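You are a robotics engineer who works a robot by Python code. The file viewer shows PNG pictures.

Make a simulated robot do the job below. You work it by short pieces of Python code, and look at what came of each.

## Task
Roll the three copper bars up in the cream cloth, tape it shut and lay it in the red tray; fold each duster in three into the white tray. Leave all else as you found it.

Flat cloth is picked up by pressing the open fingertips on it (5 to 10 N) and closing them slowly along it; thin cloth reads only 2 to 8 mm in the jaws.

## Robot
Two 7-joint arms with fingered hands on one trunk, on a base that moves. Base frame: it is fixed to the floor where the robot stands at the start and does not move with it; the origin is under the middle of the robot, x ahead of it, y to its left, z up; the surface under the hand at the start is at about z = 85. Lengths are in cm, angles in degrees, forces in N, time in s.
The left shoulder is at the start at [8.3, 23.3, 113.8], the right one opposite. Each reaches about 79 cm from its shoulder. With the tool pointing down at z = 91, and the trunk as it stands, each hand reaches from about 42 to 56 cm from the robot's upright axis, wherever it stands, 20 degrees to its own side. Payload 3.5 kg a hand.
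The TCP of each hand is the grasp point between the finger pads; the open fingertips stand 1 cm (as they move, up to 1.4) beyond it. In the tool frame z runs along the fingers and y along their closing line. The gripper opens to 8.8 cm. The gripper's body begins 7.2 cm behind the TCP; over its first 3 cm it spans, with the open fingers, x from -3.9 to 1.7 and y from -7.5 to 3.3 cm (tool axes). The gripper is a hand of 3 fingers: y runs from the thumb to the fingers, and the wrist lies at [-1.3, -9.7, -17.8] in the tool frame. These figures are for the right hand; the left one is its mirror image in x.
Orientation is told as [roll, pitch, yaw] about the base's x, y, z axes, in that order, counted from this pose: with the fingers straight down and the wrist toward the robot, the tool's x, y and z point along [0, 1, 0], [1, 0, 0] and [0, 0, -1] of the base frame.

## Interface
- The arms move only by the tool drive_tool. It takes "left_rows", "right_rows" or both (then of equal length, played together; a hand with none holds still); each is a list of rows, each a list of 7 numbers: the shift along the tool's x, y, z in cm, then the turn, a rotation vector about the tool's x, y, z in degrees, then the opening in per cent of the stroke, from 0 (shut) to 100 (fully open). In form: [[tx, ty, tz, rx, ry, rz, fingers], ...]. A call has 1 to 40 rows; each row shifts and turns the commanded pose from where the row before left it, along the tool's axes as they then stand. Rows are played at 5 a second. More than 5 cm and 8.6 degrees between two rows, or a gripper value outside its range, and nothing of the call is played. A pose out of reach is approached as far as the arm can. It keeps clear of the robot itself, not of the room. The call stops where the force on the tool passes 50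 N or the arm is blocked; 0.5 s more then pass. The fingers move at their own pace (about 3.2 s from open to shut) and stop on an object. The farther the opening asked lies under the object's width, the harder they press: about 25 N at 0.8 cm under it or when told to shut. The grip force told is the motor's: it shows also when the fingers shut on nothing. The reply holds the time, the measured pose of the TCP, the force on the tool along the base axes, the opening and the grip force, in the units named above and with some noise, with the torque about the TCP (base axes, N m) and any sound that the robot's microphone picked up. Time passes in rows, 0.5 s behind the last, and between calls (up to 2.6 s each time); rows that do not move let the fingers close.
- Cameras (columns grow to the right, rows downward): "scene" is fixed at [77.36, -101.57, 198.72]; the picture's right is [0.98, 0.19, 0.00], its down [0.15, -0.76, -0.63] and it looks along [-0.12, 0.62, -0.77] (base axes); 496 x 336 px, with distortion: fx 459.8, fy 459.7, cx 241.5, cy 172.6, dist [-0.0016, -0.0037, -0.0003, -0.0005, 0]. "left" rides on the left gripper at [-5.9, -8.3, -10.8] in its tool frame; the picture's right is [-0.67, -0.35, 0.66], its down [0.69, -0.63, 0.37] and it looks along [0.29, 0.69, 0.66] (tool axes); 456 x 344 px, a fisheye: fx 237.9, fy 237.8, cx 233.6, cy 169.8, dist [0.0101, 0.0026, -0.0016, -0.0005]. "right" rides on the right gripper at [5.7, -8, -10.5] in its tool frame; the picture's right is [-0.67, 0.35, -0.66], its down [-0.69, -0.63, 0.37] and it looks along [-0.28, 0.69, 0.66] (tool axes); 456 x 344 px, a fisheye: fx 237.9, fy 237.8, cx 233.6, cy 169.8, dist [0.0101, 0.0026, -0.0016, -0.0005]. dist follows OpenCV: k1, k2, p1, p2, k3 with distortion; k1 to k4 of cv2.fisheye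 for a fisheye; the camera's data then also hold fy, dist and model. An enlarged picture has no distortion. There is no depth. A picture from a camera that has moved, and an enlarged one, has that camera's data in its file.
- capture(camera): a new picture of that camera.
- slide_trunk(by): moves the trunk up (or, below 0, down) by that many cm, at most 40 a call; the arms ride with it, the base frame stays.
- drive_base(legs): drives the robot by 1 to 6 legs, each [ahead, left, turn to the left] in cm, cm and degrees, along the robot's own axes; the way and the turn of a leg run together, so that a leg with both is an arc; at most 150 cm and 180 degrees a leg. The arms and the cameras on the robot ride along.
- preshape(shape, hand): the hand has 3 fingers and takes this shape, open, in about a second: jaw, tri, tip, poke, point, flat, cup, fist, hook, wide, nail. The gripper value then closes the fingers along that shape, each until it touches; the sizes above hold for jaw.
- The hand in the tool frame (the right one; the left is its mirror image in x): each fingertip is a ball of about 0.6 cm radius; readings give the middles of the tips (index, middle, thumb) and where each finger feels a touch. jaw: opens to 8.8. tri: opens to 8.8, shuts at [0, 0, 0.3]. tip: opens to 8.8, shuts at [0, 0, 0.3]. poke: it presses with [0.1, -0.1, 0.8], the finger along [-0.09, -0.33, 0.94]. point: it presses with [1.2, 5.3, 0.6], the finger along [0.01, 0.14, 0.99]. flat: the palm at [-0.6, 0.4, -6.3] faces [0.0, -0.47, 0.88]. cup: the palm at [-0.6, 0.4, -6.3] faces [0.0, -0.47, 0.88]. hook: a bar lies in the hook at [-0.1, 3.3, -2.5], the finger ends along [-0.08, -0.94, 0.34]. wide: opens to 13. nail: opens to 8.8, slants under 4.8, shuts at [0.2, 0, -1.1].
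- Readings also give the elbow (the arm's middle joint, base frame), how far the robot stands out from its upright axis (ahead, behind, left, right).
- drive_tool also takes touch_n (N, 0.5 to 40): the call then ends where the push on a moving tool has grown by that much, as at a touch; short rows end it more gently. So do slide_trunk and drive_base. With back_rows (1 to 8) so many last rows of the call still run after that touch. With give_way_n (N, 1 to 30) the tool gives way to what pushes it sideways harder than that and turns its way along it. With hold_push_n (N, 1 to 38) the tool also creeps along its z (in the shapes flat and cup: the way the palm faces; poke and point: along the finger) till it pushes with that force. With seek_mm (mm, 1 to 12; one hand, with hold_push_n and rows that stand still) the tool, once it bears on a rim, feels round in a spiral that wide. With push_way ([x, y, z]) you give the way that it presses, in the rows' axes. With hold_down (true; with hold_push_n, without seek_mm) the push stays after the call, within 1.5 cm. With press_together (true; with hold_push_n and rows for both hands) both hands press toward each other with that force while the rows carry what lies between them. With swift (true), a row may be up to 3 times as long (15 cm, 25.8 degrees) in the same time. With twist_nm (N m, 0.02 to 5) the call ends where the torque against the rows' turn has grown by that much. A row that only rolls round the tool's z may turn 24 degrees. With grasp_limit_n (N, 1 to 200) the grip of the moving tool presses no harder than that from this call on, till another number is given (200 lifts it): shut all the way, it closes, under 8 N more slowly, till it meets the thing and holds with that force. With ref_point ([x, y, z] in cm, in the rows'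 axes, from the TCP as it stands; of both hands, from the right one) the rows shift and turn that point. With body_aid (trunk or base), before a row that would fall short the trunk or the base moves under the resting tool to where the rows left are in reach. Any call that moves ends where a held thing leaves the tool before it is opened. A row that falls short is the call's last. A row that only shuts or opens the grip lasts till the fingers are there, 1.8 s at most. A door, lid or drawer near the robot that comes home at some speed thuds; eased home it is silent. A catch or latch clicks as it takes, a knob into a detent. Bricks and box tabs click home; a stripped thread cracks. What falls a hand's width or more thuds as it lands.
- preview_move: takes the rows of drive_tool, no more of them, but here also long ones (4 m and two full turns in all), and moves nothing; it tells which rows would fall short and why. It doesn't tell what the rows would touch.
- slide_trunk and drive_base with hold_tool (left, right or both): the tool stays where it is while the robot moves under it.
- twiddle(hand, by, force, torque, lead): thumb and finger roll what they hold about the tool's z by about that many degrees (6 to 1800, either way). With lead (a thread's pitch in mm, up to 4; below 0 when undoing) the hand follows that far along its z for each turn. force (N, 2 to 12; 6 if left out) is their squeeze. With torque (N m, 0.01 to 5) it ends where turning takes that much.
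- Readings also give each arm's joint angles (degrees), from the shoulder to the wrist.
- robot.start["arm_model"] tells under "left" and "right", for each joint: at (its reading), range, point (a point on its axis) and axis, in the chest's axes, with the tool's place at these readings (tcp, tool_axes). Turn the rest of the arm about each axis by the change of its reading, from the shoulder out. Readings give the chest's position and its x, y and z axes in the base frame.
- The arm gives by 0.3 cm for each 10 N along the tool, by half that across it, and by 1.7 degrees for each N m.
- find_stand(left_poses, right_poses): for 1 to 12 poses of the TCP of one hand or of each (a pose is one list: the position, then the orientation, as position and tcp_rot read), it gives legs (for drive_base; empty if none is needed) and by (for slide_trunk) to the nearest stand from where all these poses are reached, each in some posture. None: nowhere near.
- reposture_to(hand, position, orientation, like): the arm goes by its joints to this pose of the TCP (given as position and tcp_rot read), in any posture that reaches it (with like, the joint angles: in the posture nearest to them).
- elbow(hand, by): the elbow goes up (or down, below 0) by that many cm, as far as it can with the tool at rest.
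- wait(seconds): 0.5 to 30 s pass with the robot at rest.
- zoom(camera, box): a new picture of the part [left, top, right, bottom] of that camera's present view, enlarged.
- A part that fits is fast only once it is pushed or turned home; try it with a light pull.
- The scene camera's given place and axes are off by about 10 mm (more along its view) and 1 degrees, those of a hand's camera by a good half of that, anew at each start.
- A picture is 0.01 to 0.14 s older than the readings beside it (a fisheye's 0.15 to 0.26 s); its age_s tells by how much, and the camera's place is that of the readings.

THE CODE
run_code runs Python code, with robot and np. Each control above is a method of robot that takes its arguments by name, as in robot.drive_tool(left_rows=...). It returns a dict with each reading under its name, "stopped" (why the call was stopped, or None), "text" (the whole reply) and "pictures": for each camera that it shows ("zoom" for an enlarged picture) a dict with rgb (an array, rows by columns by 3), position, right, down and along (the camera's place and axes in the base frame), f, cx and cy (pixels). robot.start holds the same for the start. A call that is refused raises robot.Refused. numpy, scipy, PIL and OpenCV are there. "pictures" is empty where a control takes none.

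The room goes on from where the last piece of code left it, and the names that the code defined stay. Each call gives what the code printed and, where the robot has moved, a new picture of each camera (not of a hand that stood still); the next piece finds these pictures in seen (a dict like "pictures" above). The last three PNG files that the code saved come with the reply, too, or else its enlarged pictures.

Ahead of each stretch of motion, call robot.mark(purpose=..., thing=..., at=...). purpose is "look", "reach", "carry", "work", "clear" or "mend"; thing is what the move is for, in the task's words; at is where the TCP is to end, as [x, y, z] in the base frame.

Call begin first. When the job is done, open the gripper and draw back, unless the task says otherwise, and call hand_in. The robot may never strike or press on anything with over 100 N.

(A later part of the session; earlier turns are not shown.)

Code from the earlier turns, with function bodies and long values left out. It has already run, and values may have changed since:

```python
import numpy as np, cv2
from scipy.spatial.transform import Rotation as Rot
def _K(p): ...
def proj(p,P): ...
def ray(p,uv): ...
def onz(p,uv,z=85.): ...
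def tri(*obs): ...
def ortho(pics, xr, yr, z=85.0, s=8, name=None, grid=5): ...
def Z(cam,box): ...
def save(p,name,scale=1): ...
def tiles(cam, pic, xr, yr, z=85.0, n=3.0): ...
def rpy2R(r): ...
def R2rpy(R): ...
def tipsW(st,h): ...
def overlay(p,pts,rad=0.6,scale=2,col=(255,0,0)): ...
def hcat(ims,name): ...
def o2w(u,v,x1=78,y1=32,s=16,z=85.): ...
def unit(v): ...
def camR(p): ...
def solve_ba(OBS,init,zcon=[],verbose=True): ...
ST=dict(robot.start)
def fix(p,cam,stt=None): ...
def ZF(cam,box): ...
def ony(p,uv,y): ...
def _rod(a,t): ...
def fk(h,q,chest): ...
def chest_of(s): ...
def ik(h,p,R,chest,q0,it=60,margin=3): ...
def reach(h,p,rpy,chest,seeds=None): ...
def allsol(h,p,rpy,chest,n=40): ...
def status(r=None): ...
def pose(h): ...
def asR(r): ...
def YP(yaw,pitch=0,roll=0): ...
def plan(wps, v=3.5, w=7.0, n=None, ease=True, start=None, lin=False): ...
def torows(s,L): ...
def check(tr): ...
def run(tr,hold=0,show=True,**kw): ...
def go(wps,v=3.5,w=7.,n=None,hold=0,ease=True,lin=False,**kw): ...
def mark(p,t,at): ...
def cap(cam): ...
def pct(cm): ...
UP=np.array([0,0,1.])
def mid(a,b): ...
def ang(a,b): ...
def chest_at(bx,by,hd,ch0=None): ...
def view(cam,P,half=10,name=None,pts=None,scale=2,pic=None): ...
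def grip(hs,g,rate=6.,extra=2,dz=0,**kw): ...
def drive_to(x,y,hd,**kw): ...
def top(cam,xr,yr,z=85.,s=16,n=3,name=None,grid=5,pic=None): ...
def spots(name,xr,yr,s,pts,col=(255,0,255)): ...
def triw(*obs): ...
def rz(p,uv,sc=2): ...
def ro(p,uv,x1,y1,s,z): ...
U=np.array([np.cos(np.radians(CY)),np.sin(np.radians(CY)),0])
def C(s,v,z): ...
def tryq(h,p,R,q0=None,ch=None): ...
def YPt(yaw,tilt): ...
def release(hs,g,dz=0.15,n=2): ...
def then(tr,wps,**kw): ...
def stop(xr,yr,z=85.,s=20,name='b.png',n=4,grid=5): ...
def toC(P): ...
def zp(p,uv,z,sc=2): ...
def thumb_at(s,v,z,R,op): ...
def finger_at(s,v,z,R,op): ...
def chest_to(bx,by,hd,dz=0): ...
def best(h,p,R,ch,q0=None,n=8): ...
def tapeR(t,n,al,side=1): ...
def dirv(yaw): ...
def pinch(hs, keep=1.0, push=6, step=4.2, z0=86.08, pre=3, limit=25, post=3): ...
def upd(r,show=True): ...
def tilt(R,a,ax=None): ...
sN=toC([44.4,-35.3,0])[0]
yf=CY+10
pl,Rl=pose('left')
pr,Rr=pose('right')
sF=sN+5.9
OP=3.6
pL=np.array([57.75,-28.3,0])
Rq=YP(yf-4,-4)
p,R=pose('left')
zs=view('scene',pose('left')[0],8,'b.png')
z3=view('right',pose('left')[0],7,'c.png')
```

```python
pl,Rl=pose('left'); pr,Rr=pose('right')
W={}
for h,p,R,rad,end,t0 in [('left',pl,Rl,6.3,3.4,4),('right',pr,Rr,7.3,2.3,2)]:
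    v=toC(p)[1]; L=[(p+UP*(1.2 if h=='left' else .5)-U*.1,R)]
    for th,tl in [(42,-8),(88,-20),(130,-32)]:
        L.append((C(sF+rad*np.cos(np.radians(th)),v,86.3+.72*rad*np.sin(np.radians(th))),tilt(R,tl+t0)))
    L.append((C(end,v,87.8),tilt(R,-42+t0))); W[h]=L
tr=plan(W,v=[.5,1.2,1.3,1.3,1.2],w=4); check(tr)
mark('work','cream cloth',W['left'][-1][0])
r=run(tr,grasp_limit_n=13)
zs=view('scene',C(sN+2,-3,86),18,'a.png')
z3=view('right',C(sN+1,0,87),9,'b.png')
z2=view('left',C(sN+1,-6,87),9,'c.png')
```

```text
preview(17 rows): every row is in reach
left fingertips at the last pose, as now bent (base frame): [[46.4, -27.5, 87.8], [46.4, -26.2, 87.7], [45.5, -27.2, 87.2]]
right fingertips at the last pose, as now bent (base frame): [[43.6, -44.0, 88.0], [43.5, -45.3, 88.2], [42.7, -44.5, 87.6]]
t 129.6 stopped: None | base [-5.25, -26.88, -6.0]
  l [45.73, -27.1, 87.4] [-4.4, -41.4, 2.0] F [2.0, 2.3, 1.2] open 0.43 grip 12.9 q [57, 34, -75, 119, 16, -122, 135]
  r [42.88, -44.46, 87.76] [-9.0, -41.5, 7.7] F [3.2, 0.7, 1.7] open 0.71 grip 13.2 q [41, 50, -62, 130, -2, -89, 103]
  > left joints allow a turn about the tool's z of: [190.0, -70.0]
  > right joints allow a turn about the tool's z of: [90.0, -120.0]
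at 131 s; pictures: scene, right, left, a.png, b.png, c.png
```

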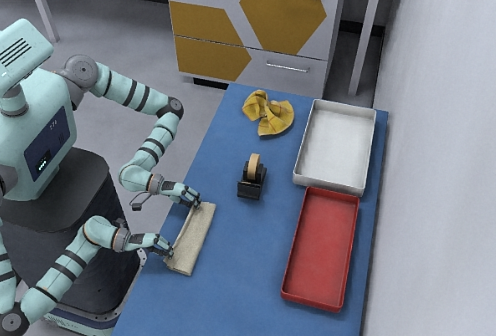

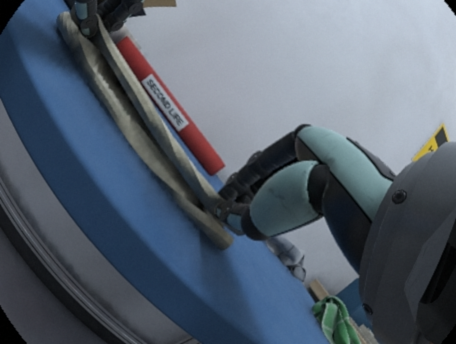

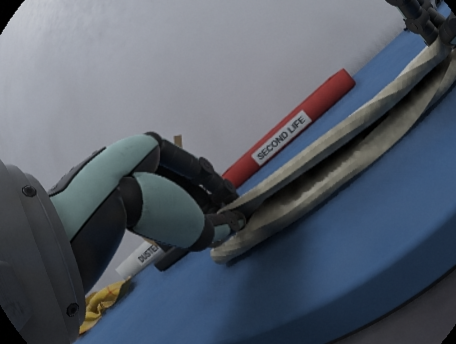

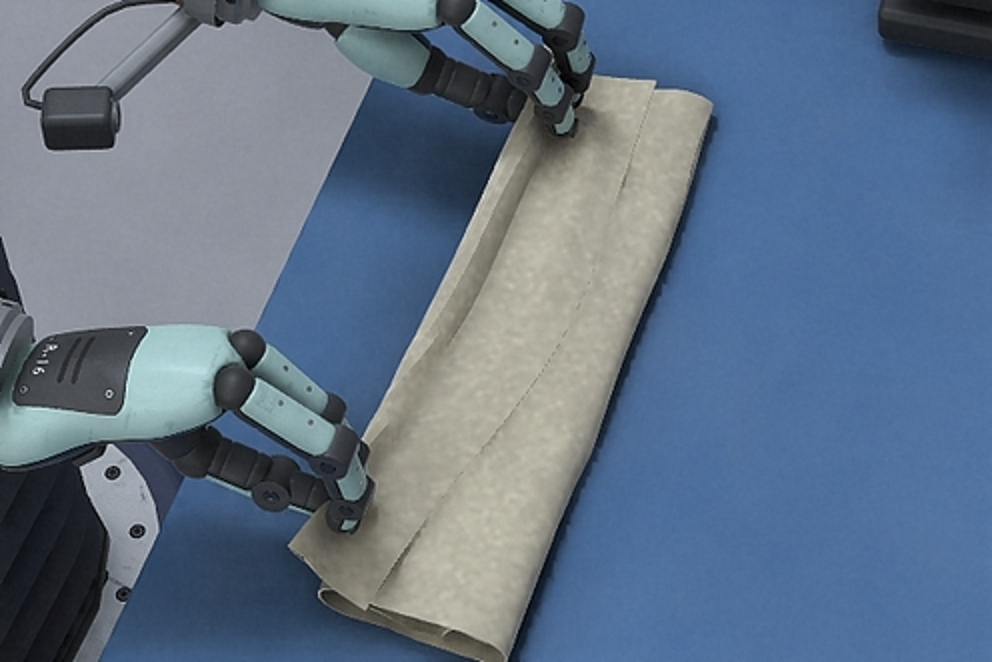

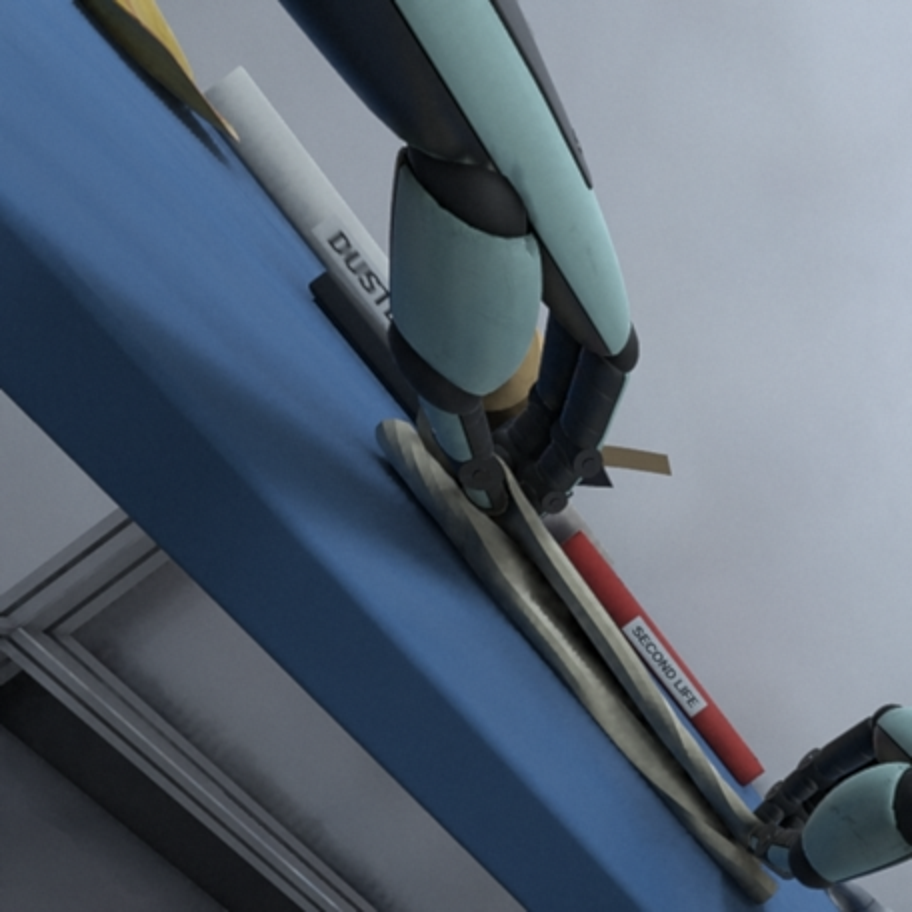

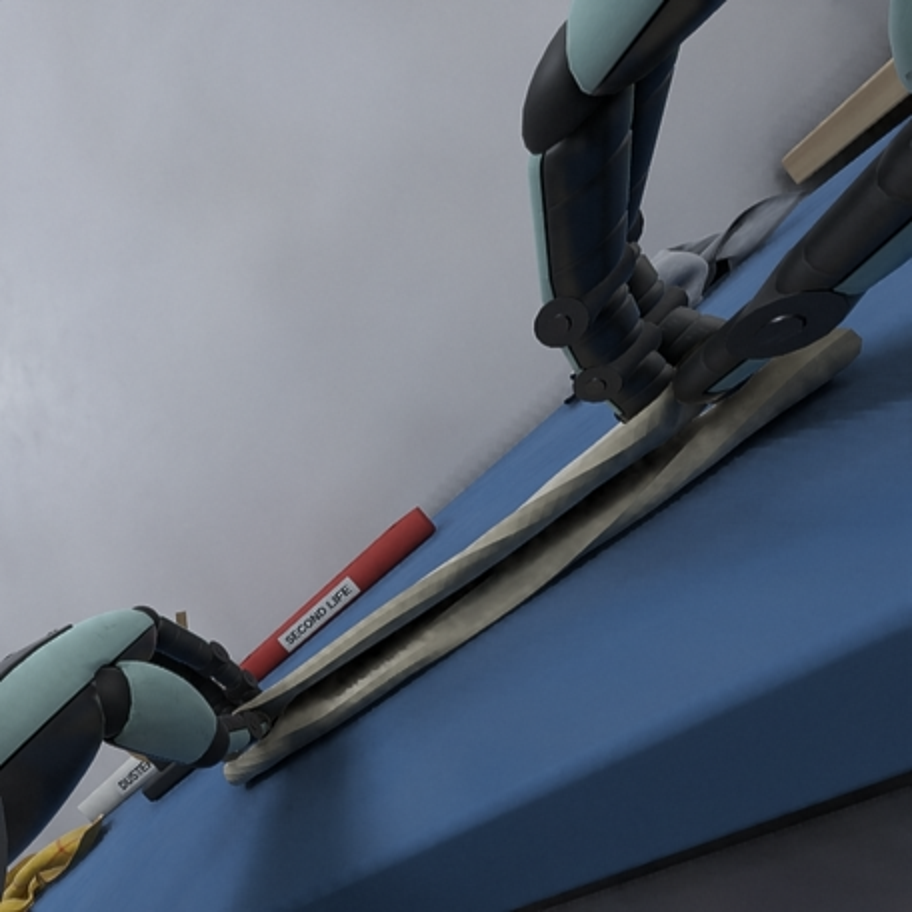

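```python
W={}
for h in ['left','right']:
    p,R=pose(h); yv=R[:,1]
    W[h]=[(p+yv*.5-U*.2,R,14),(p+yv*1.0-U*1.2,R,30),(p+yv*1.3-U*1.8+UP*.8,tilt(R,8),40),(p+UP*3.0,tilt(R,22),46)]
mark('clear','cream cloth',W['left'][-1][0])
r=go(W,v=[.4,.6,.8,1.2],w=5,ease=False)
zs=view('scene',C(sN+2,-3,86),18,'a.png')
z3=view('right',C(sN+2,-2,87),11,'b.png')
z2=view('left',C(sN+2,-5,87),11,'c.png')
```

```text
t 132.9 stopped: None | base [-5.25, -26.88, -6.0]
  l [45.76, -27.15, 90.39] [-1.7, -19.7, 0.5] F [-0.9, 1.9, 0.1] open 3.91 grip 0.2 q [58, 31, -56, 122, 50, -130, 125]
  r [42.91, -44.52, 90.71] [-3.7, -20.0, 5.0] F [2.8, -0.6, 1.0] open 3.93 grip 0.0 q [50, 51, -49, 132, 44, -101, 96]
  > left joints allow a turn about the tool's z of: [330.0, -50.0]
  > right joints allow a turn about the tool's z of: [70.0, -310.0]
at 133 s; pictures: scene, right, left, a.png, b.png, c.png
```

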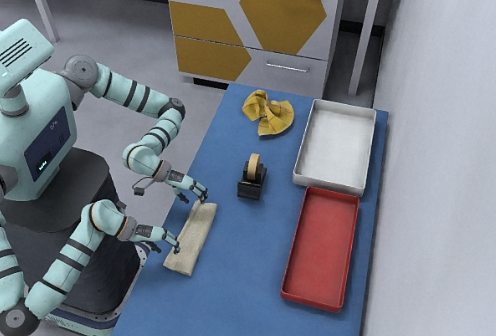

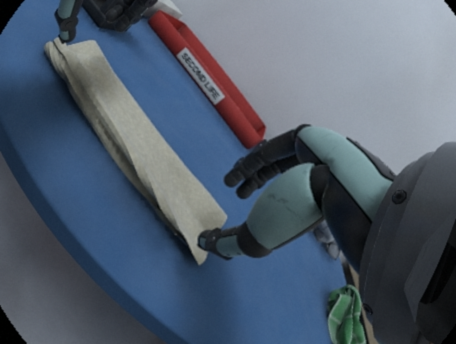

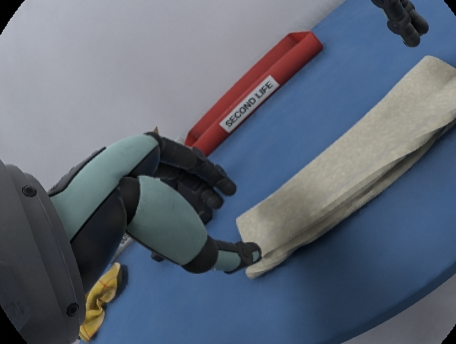

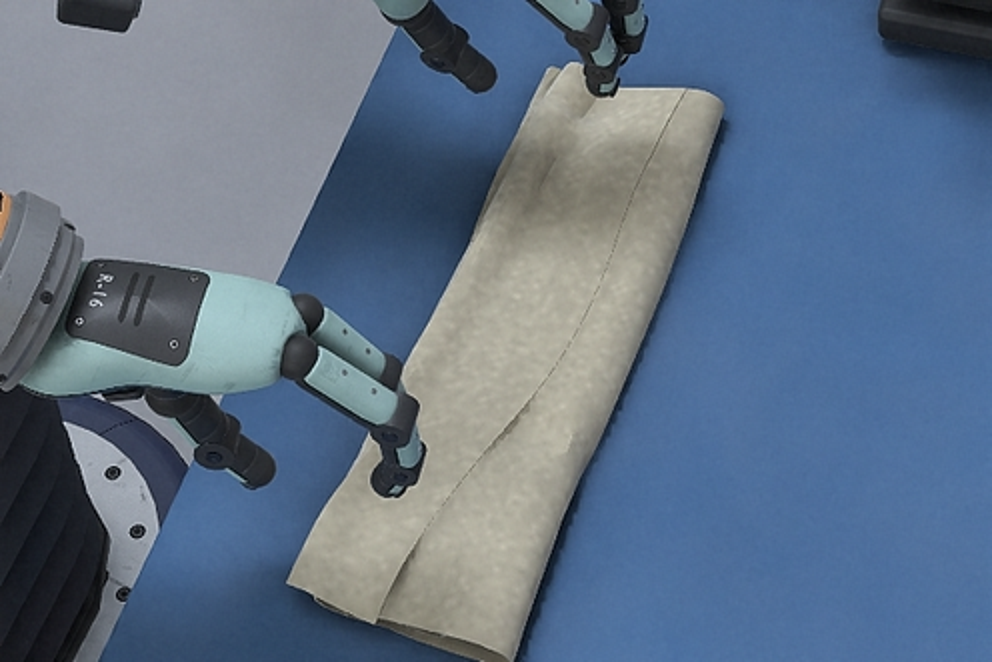

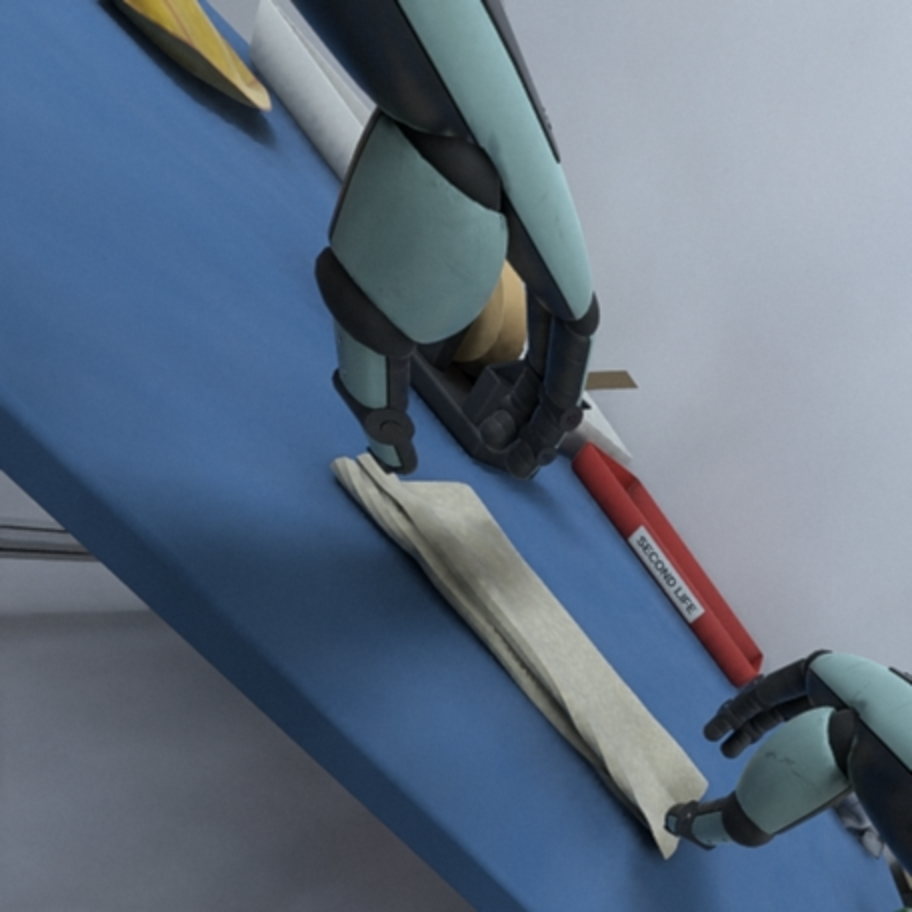

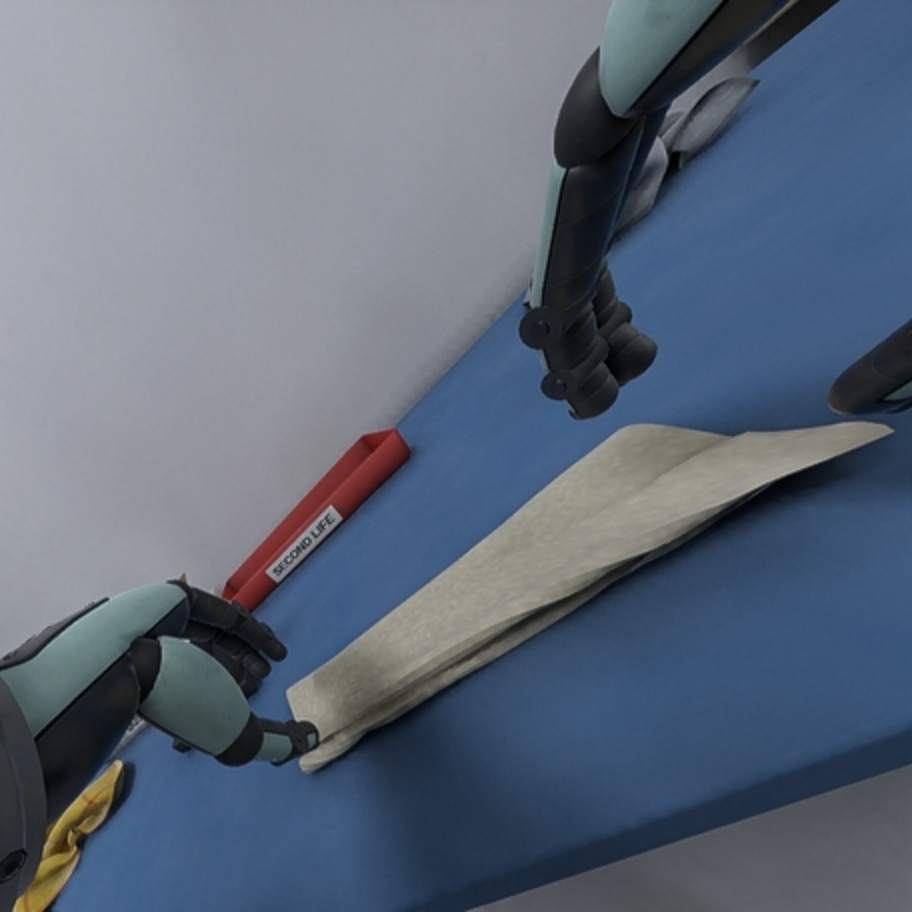

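```python
for uv in [(686,90),(645,175),(612,255),(585,320),(545,378),(500,435),(450,495),(410,555),(378,622)]: print(toC(zp(zs,uv,86.4)),end=' ')
print()
print('far',[toC(zp(zs,uv,85.9)) for uv in [(724,110),(650,300),(585,470),(515,655)]])
print('near',[toC(zp(zs,uv,86.0)) for uv in [(545,72),(470,245),(405,360),(320,520),(288,582)]])
print(triw(rz(zs,(378,622)),rz(z2,(733,436))), triw(rz(zs,(288,582)),rz(z2,(893,431))))
Ts=stop((34,60),(-52,-20),86.2,s=30,n=6,name='a.png')
```

```text
[ 7.89  8.86 86.4 ] [ 7.73  4.76 86.4 ] [ 7.78  1.09 86.4 ] [ 7.81 -1.81 86.4 ] [ 7.3  -4.49 86.4 ] [ 6.61 -7.14 86.4 ] [ 5.82 -9.88 86.4 ] [  5.38 -12.46  86.4 ] [  5.31 -15.14  86.4 ] 
far [array([ 9.43,  8.73, 85.9 ]), array([ 9.63, -0.03, 85.9 ]), array([ 9.84, -7.31, 85.9 ]), array([ 10.08, -14.69,  85.9 ])]
near [array([ 2.34,  8.33, 86.  ]), array([ 2.51,  0.19, 86.  ]), array([ 2.1 , -5.06, 86.  ]), array([  1.73, -11.94,  86.  ]), array([  1.63, -14.48,  86.  ])]
(array([ 45.5 , -47.54,  85.85]), array([0.16, 0.16])) (array([ 42.01, -46.9 ,  86.12]), array([0.05, 0.05]))
at 133 s; pictures: a.png
```

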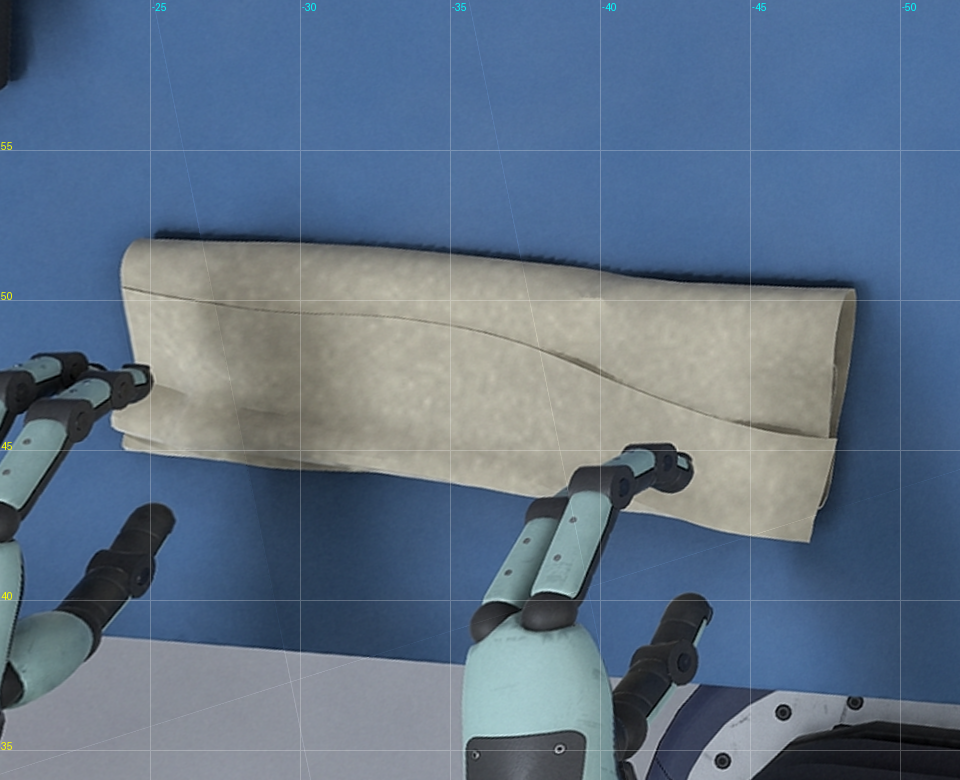

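```python
def Rh(h,yaw,pit,out=0):
    sg=1 if h=='left' else -1
    return Rot.from_rotvec(U*np.radians(-sg*out)).as_matrix()@YPt(-sg*yaw,pit)
RT={h:Rh(h,14,-28,14) for h in ['left','right']}
OP=3.0
T0={'left':(7.1,2.4),'right':(5.75,-7.6)}
W={h:[(thumb_at(T0[h][0]-.5,T0[h][1],89,RT[h],OP),RT[h],pct(OP)),(thumb_at(*T0[h],87.7,RT[h],OP),None),(thumb_at(*T0[h],87.1,RT[h],OP),None)] for h in RT}
tr=plan(W,v=[2,1,.3],w=5); check(tr)
for h in RT: print(h,'cam',toC(W[h][-1][0]+RT[h]@np.array([-5.9 if h=='left' else 5.7,-8.2,-10.6])))
mark('reach','cream cloth',W['left'][-1][0])
r=run(tr,hold=2)
print([[toC(t) for t in tipsW(ST,h)] for h in RT])
zs=view('scene',C(sN+2,-3,86),15,'a.png')
z3=view('right',C(6,-5,87),8,'b.png')
z2=view('left',C(6,0,87),8,'c.png')
```

```text
preview(10 rows): every row is in reach
left fingertips at the last pose, as now bent (base frame): [[52.8, -32.1, 89.5], [53.2, -30.6, 89.4], [48.6, -30.4, 86.9]]
right fingertips at the last pose, as now bent (base frame): [[50.7, -39.8, 89.5], [50.8, -41.2, 89.3], [46.2, -40.5, 86.9]]
left cam [-4.51 -0.23 94.09]
right cam [-5.82 -5.16 94.07]
t 135.4 stopped: None | base [-5.25, -26.87, -6.0]
  l [50.63, -30.94, 88.48] [-8.2, -30.1, -13.8] F [2.5, 2.5, 1.7] open 3.02 grip 0.1 q [64, 40, -68, 113, 22, -82, 112]
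  r [48.3, -40.43, 88.39] [8.1, -29.8, 2.6] F [3.8, 2.0, 1.2] open 3.09 grip 0.1 q [48, 45, -52, 120, 20, -75, 96]
  > left joints allow a turn about the tool's z of: [220.0, -90.0]
  > right joints allow a turn about the tool's z of: [80.0, -230.0]
[[array([10.51,  1.36, 89.33]), array([10.87,  2.71, 89.16]), array([ 7.08,  2.5 , 87.24])], [array([ 9.18, -6.62, 89.28]), array([ 9.52, -7.95, 88.98]), array([ 5.6 , -7.62, 87.09])]]
at 135 s; pictures: scene, right, left, a.png, b.png, c.png
```

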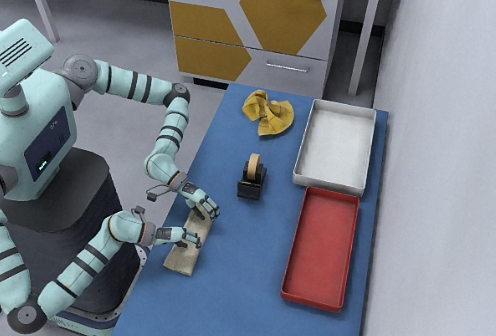

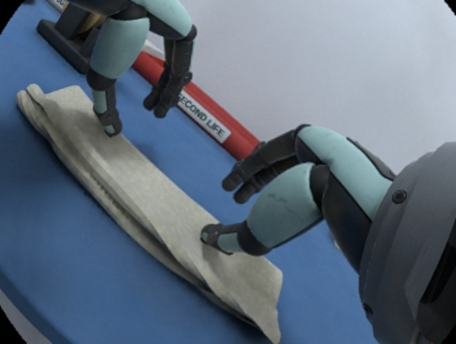

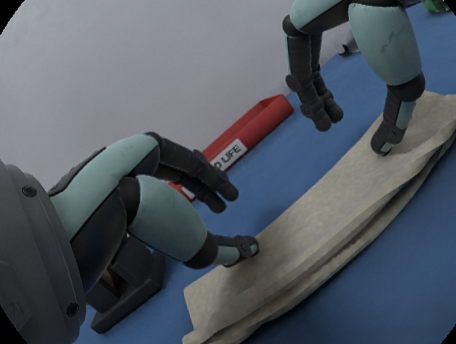

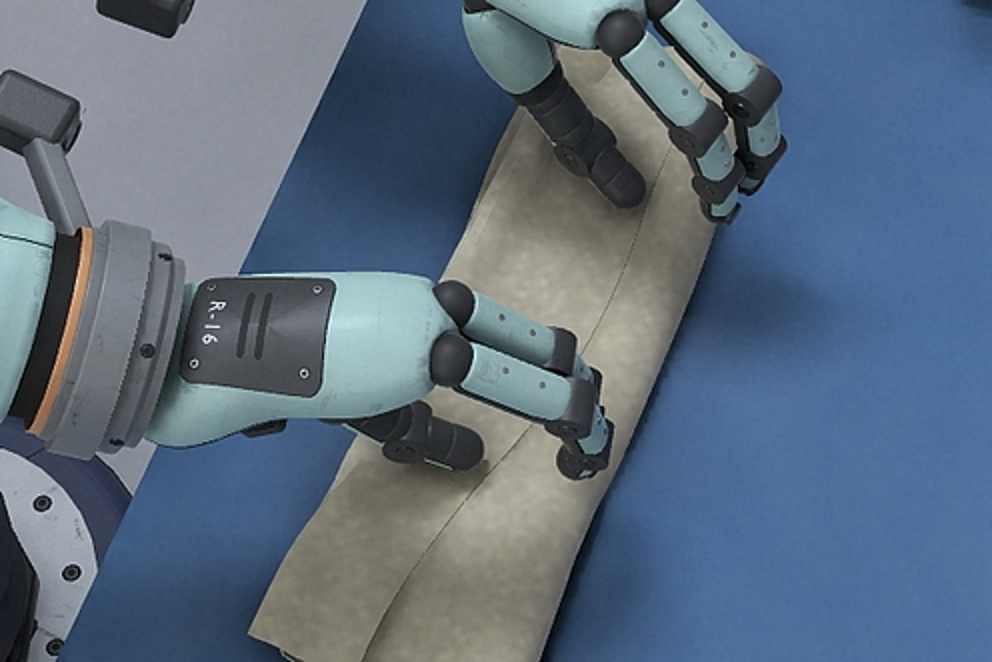

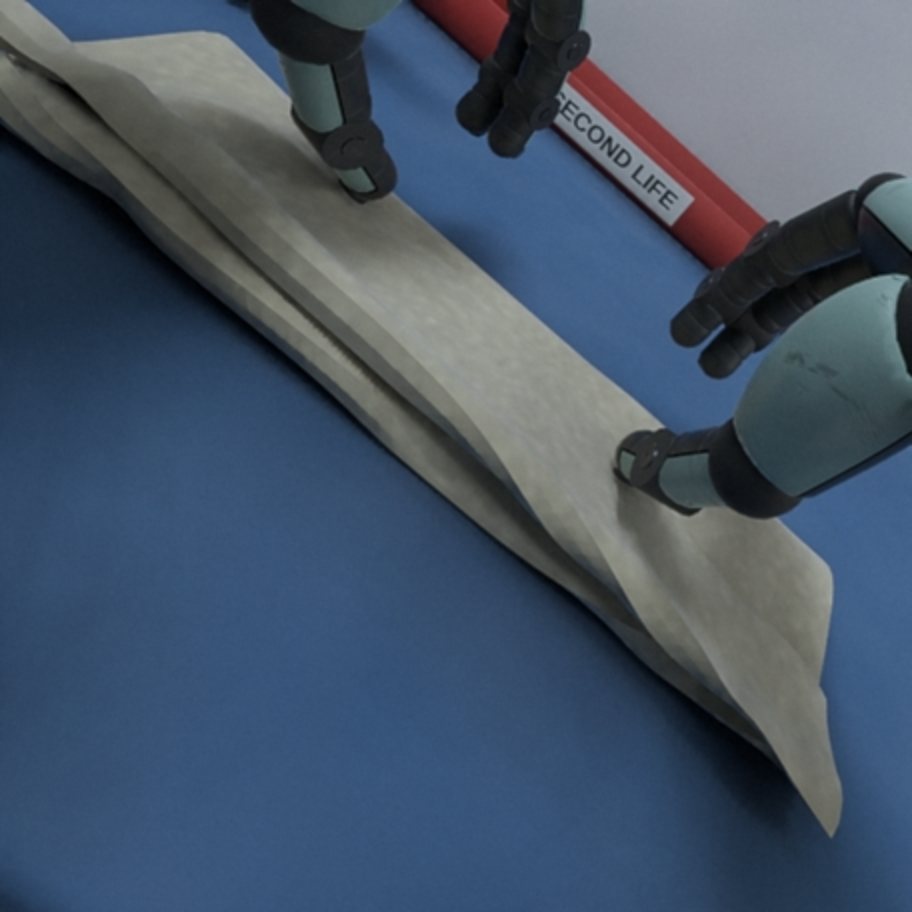

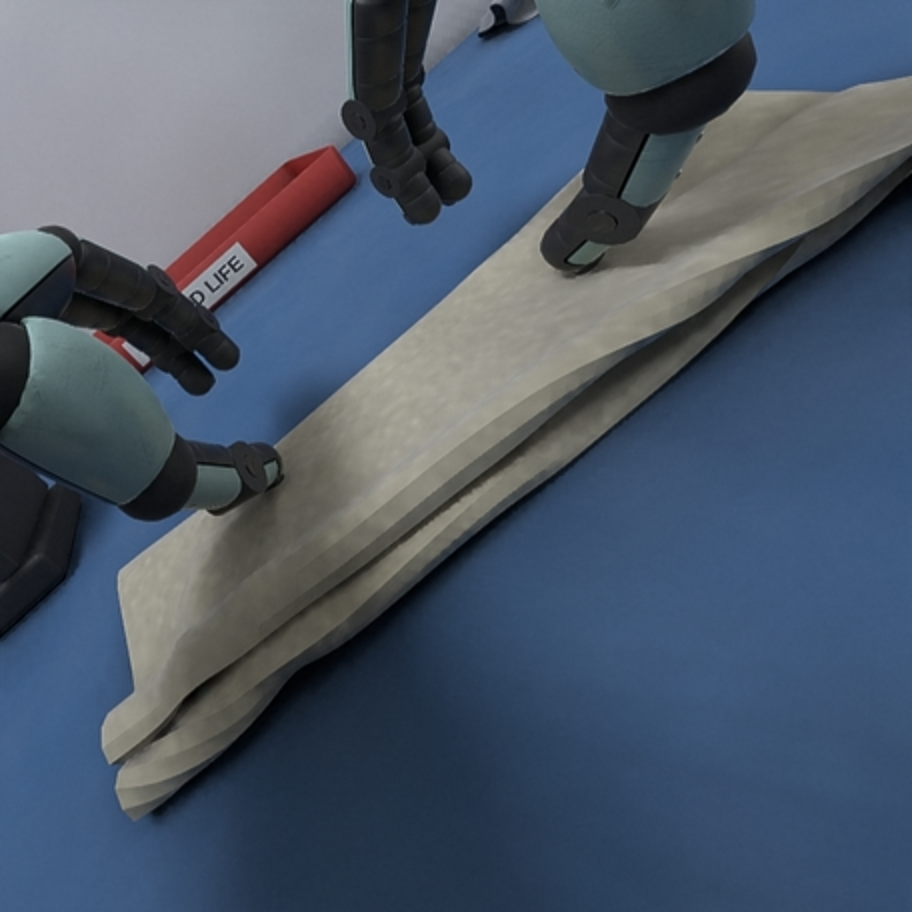

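```python
def thw(h): return toC(tipsW(ST,h)[2])
OFF={h:C(*thw(h))-pose(h)[0] for h in RT}
def TH(h,s,z,v=None): return C(s,T0[h][1] if v is None else v,z)-OFF[h]
mark('work','cream cloth',TH('left',-2.5,85.7))
W={'left':[(TH('left',7.1,86.9),None),(TH('left',3.6,86.88),None)],'right':[(TH('right',5.65,86.88),None),(TH('right',3.2,86.88),None)]}
r=go(W,v=[.2,.5],ease=False,lin=True)
print([thw(h) for h in RT])
zs=view('scene',C(sN+1,-3,86),17,'a.png')
z3=view('right',C(4,-5,87),9,'b.png')
z2=view('left',C(4,0,87),9,'c.png')
```

```text
t 137.7 stopped: None | base [-5.25, -26.88, -6.0]
  l [47.16, -30.65, 88.17] [-8.3, -30.1, -13.8] F [3.9, 1.4, 3.0] open 3.04 grip 0.0 q [60, 40, -68, 119, 21, -89, 114]
  r [45.94, -40.15, 88.23] [8.1, -29.8, 2.6] F [4.0, 0.4, 2.5] open 3.07 grip 0.0 q [45, 45, -52, 124, 19, -79, 96]
  > left joints allow a turn about the tool's z of: [210.0, -80.0]
  > right joints allow a turn about the tool's z of: [80.0, -230.0]
[array([ 3.6 ,  2.44, 86.93]), array([ 3.23, -7.62, 87.02])]
at 138 s; pictures: scene, right, left, a.png, b.png, c.png
```

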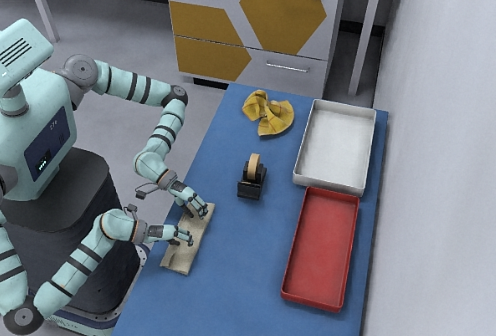

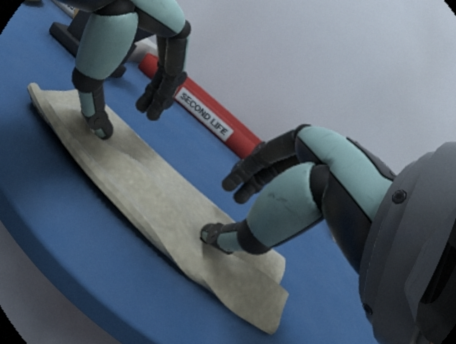

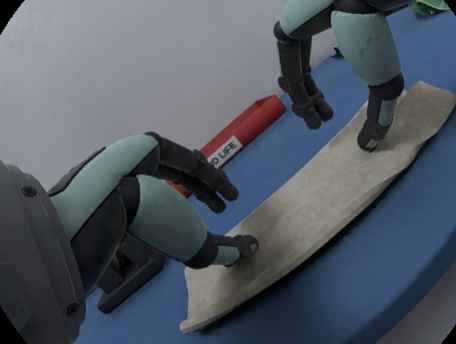

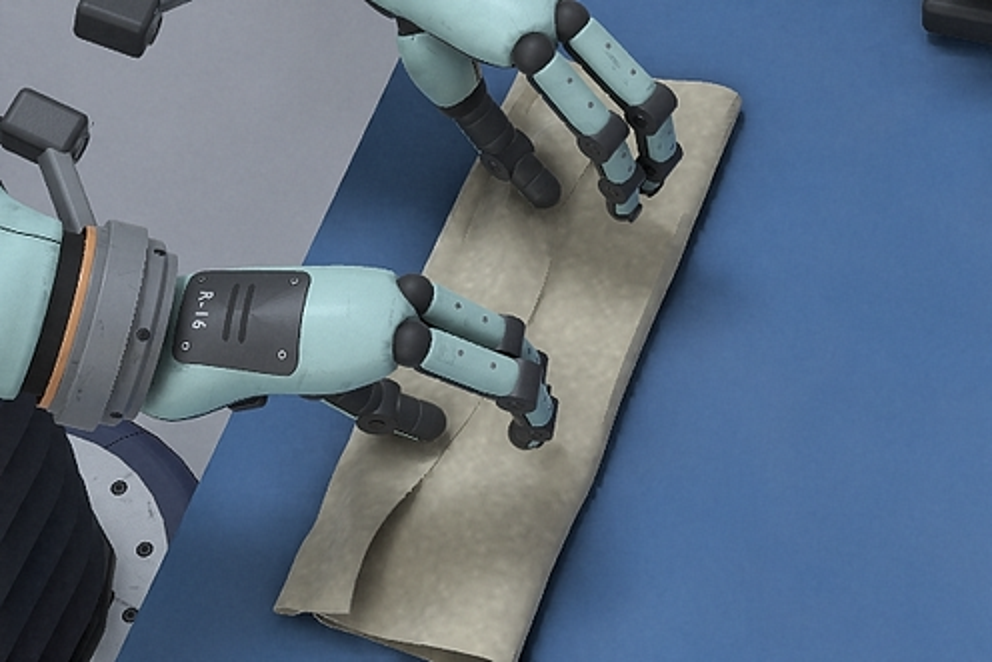

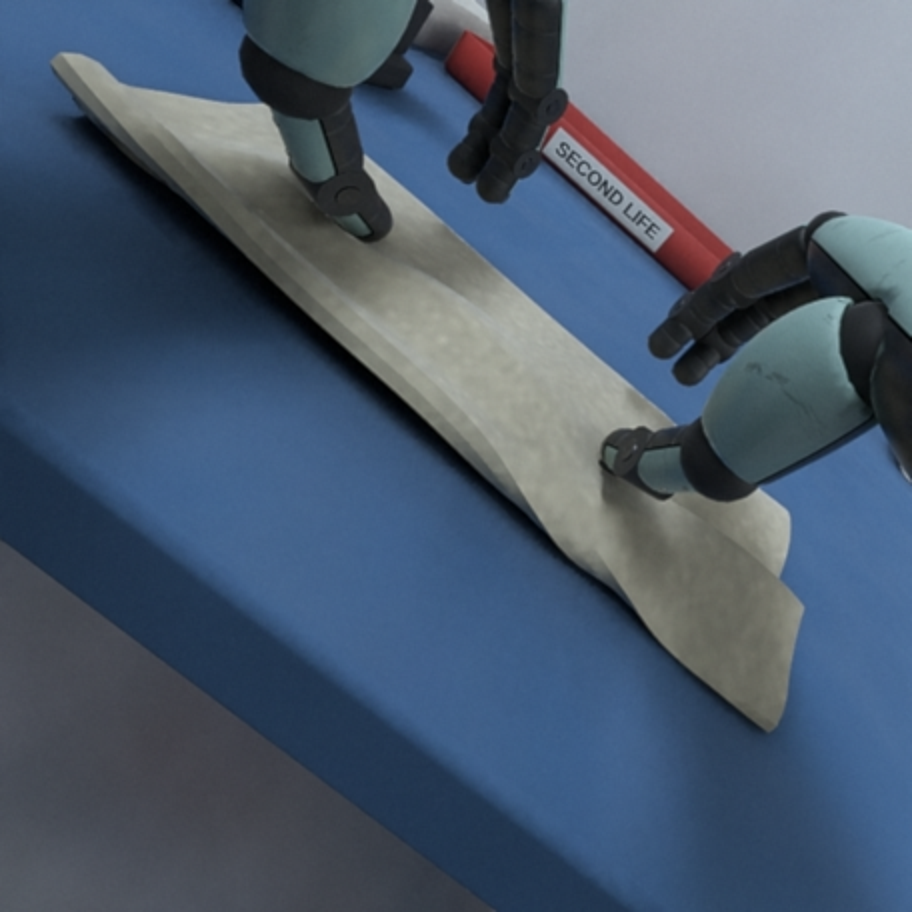

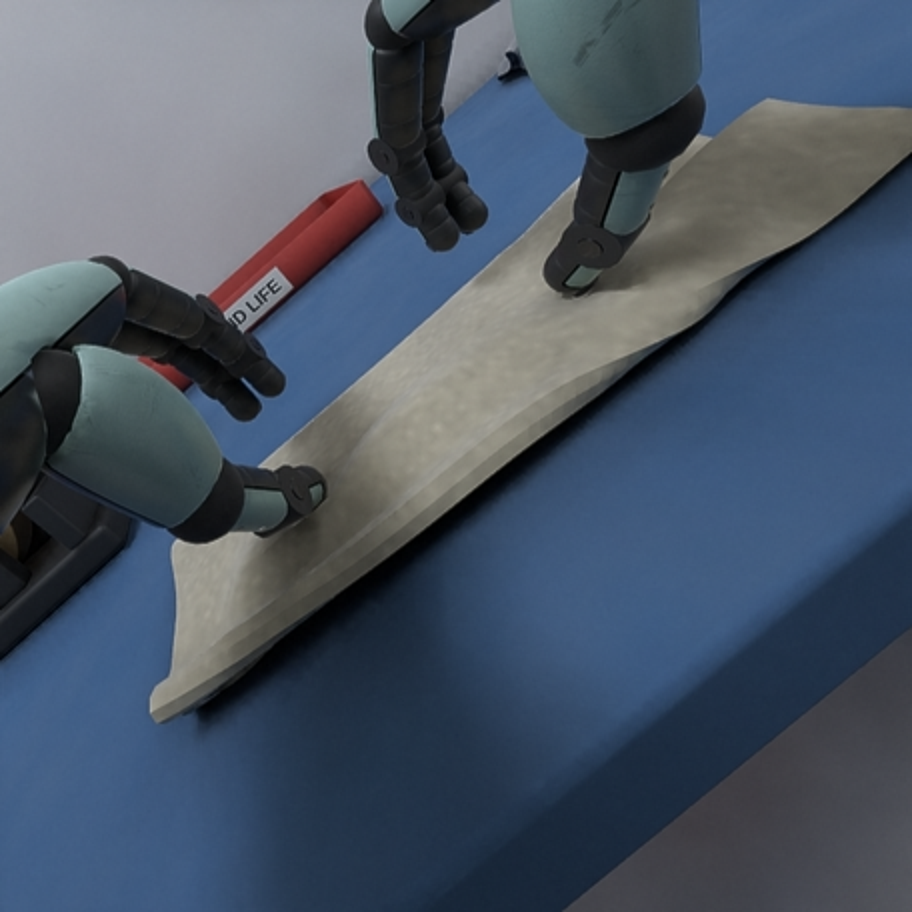

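```python
W={h:[(TH(h,2.75,86.8),None),(TH(h,2.2,86.45),None),(TH(h,1.75,85.95),None),(TH(h,1.2,85.76),None),(TH(h,-2.9,85.7),None)] for h in RT}
r=go(W,v=[.45,.4,.4,.4,.55],ease=False,lin=True)
print([thw(h) for h in RT])
zs=view('scene',C(sN-1,-3,86),17,'a.png')
z3=view('right',C(0,-5,86),8,'b.png')
z2=view('left',C(0,0,86),8,'c.png')
```

```text
t 141.2 stopped: None | base [-5.25, -26.87, -6.0]
  l [40.65, -29.97, 87.2] [-8.2, -30.3, -13.8] F [3.3, 3.3, 9.4] open 3.08 grip 0.3 q [53, 38, -69, 129, 18, -101, 117]
  r [39.94, -39.57, 87.2] [8.2, -30.2, 2.5] F [7.9, 0.2, 9.0] open 3.0 grip 0.1 q [38, 45, -54, 134, 14, -86, 99]
  > left joints allow a turn about the tool's z of: [200.0, -70.0]
  > right joints allow a turn about the tool's z of: [70.0, -210.0]
[array([-2.98,  2.48, 85.83]), array([-2.81, -7.62, 85.83])]
at 141 s; pictures: scene, right, left, a.png, b.png, c.png
```

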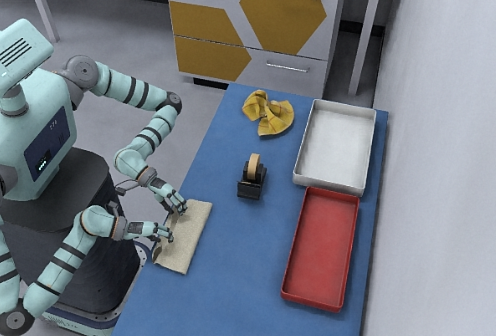

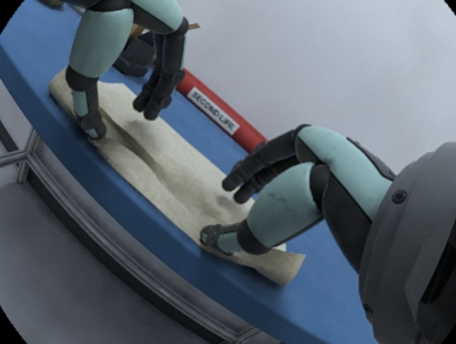

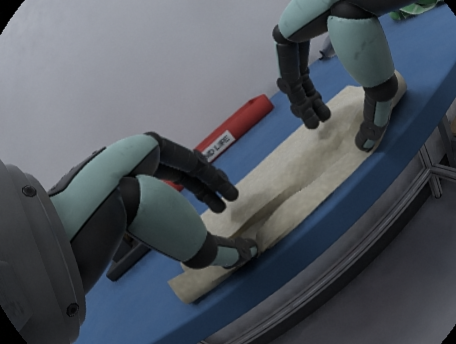

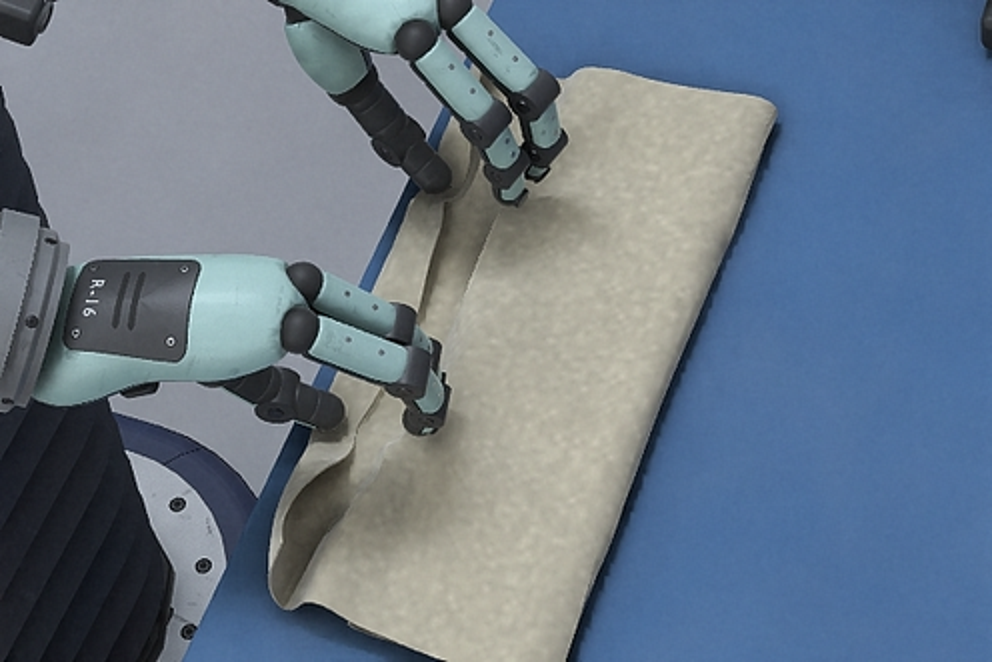

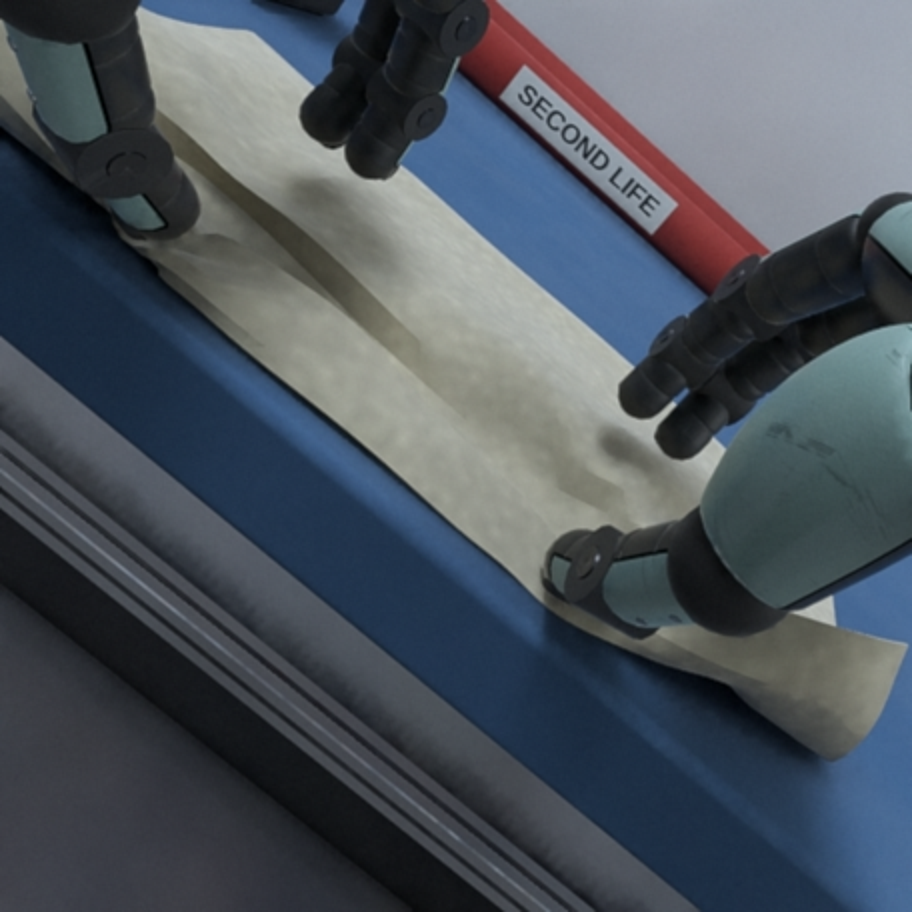

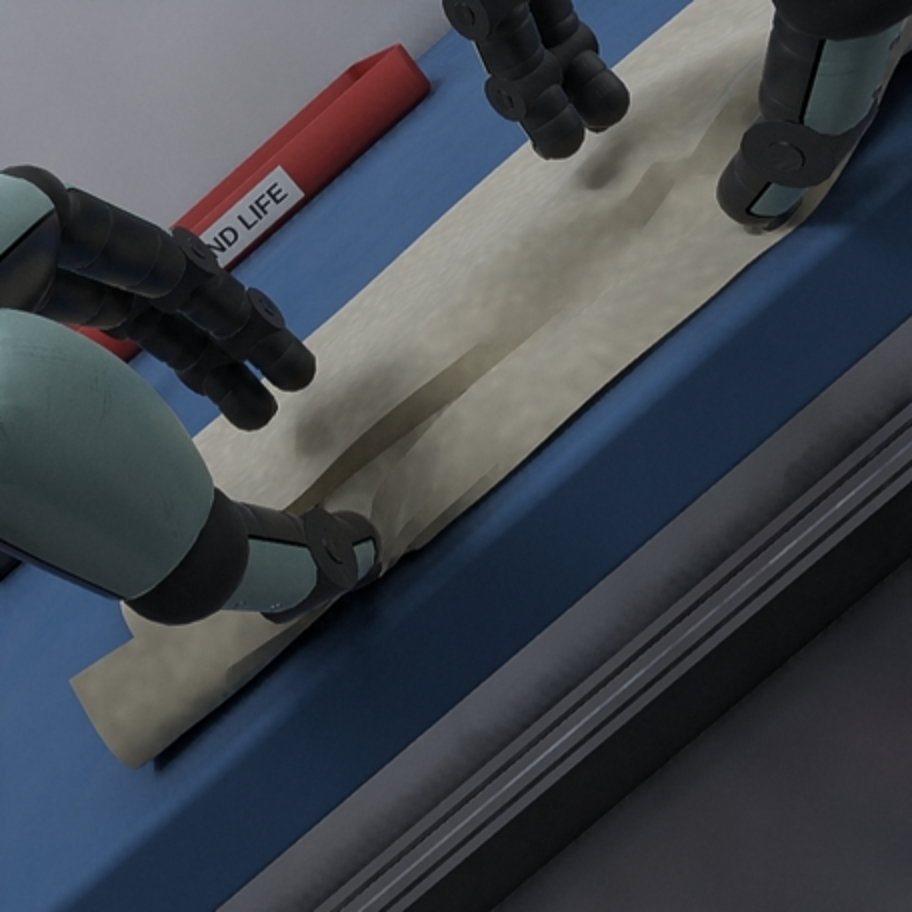

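```python
print('far',[toC(zp(zs,uv,85.9)) for uv in [(775,110),(690,335),(610,540),(568,655)]])
W={h:[(TH(h,-3.1,86.02),None),(TH(h,-5.0,85.95),None),(TH(h,-6,87),None),(TH(h,-5,90.5),None)] for h in RT}
r=go(W,v=[.2,.45,.8,1.5],ease=False,lin=True)
zs=view('scene',C(sN-1,-3,86),17,'a.png')
z3=view('right',C(-1,-5,86),10,'b.png')
z2=view('left',C(-1,0,86),10,'c.png')
```

```text
far [array([ 7.69,  8.84, 85.9 ]), array([ 8.08, -1.  , 85.9 ]), array([ 8.33, -9.28, 85.9 ]), array([  8.55, -13.63,  85.9 ])]
t 144.1 stopped: None | base [-5.25, -26.87, -6.0]
  l [38.62, -29.84, 91.4] [-8.2, -30.1, -13.8] F [0.4, 2.5, 0.2] open 3.14 grip 0.1 q [53, 36, -64, 137, 27, -112, 116]
  r [37.67, -39.37, 91.57] [8.1, -30.0, 2.5] F [3.5, 0.9, 1.3] open 3.07 grip 0.1 q [38, 43, -50, 142, 23, -98, 99]
  > left joints allow a turn about the tool's z of: [190.0, -60.0]
  > right joints allow a turn about the tool's z of: [60.0, -220.0]
at 144 s; pictures: scene, right, left, a.png, b.png, c.png
```

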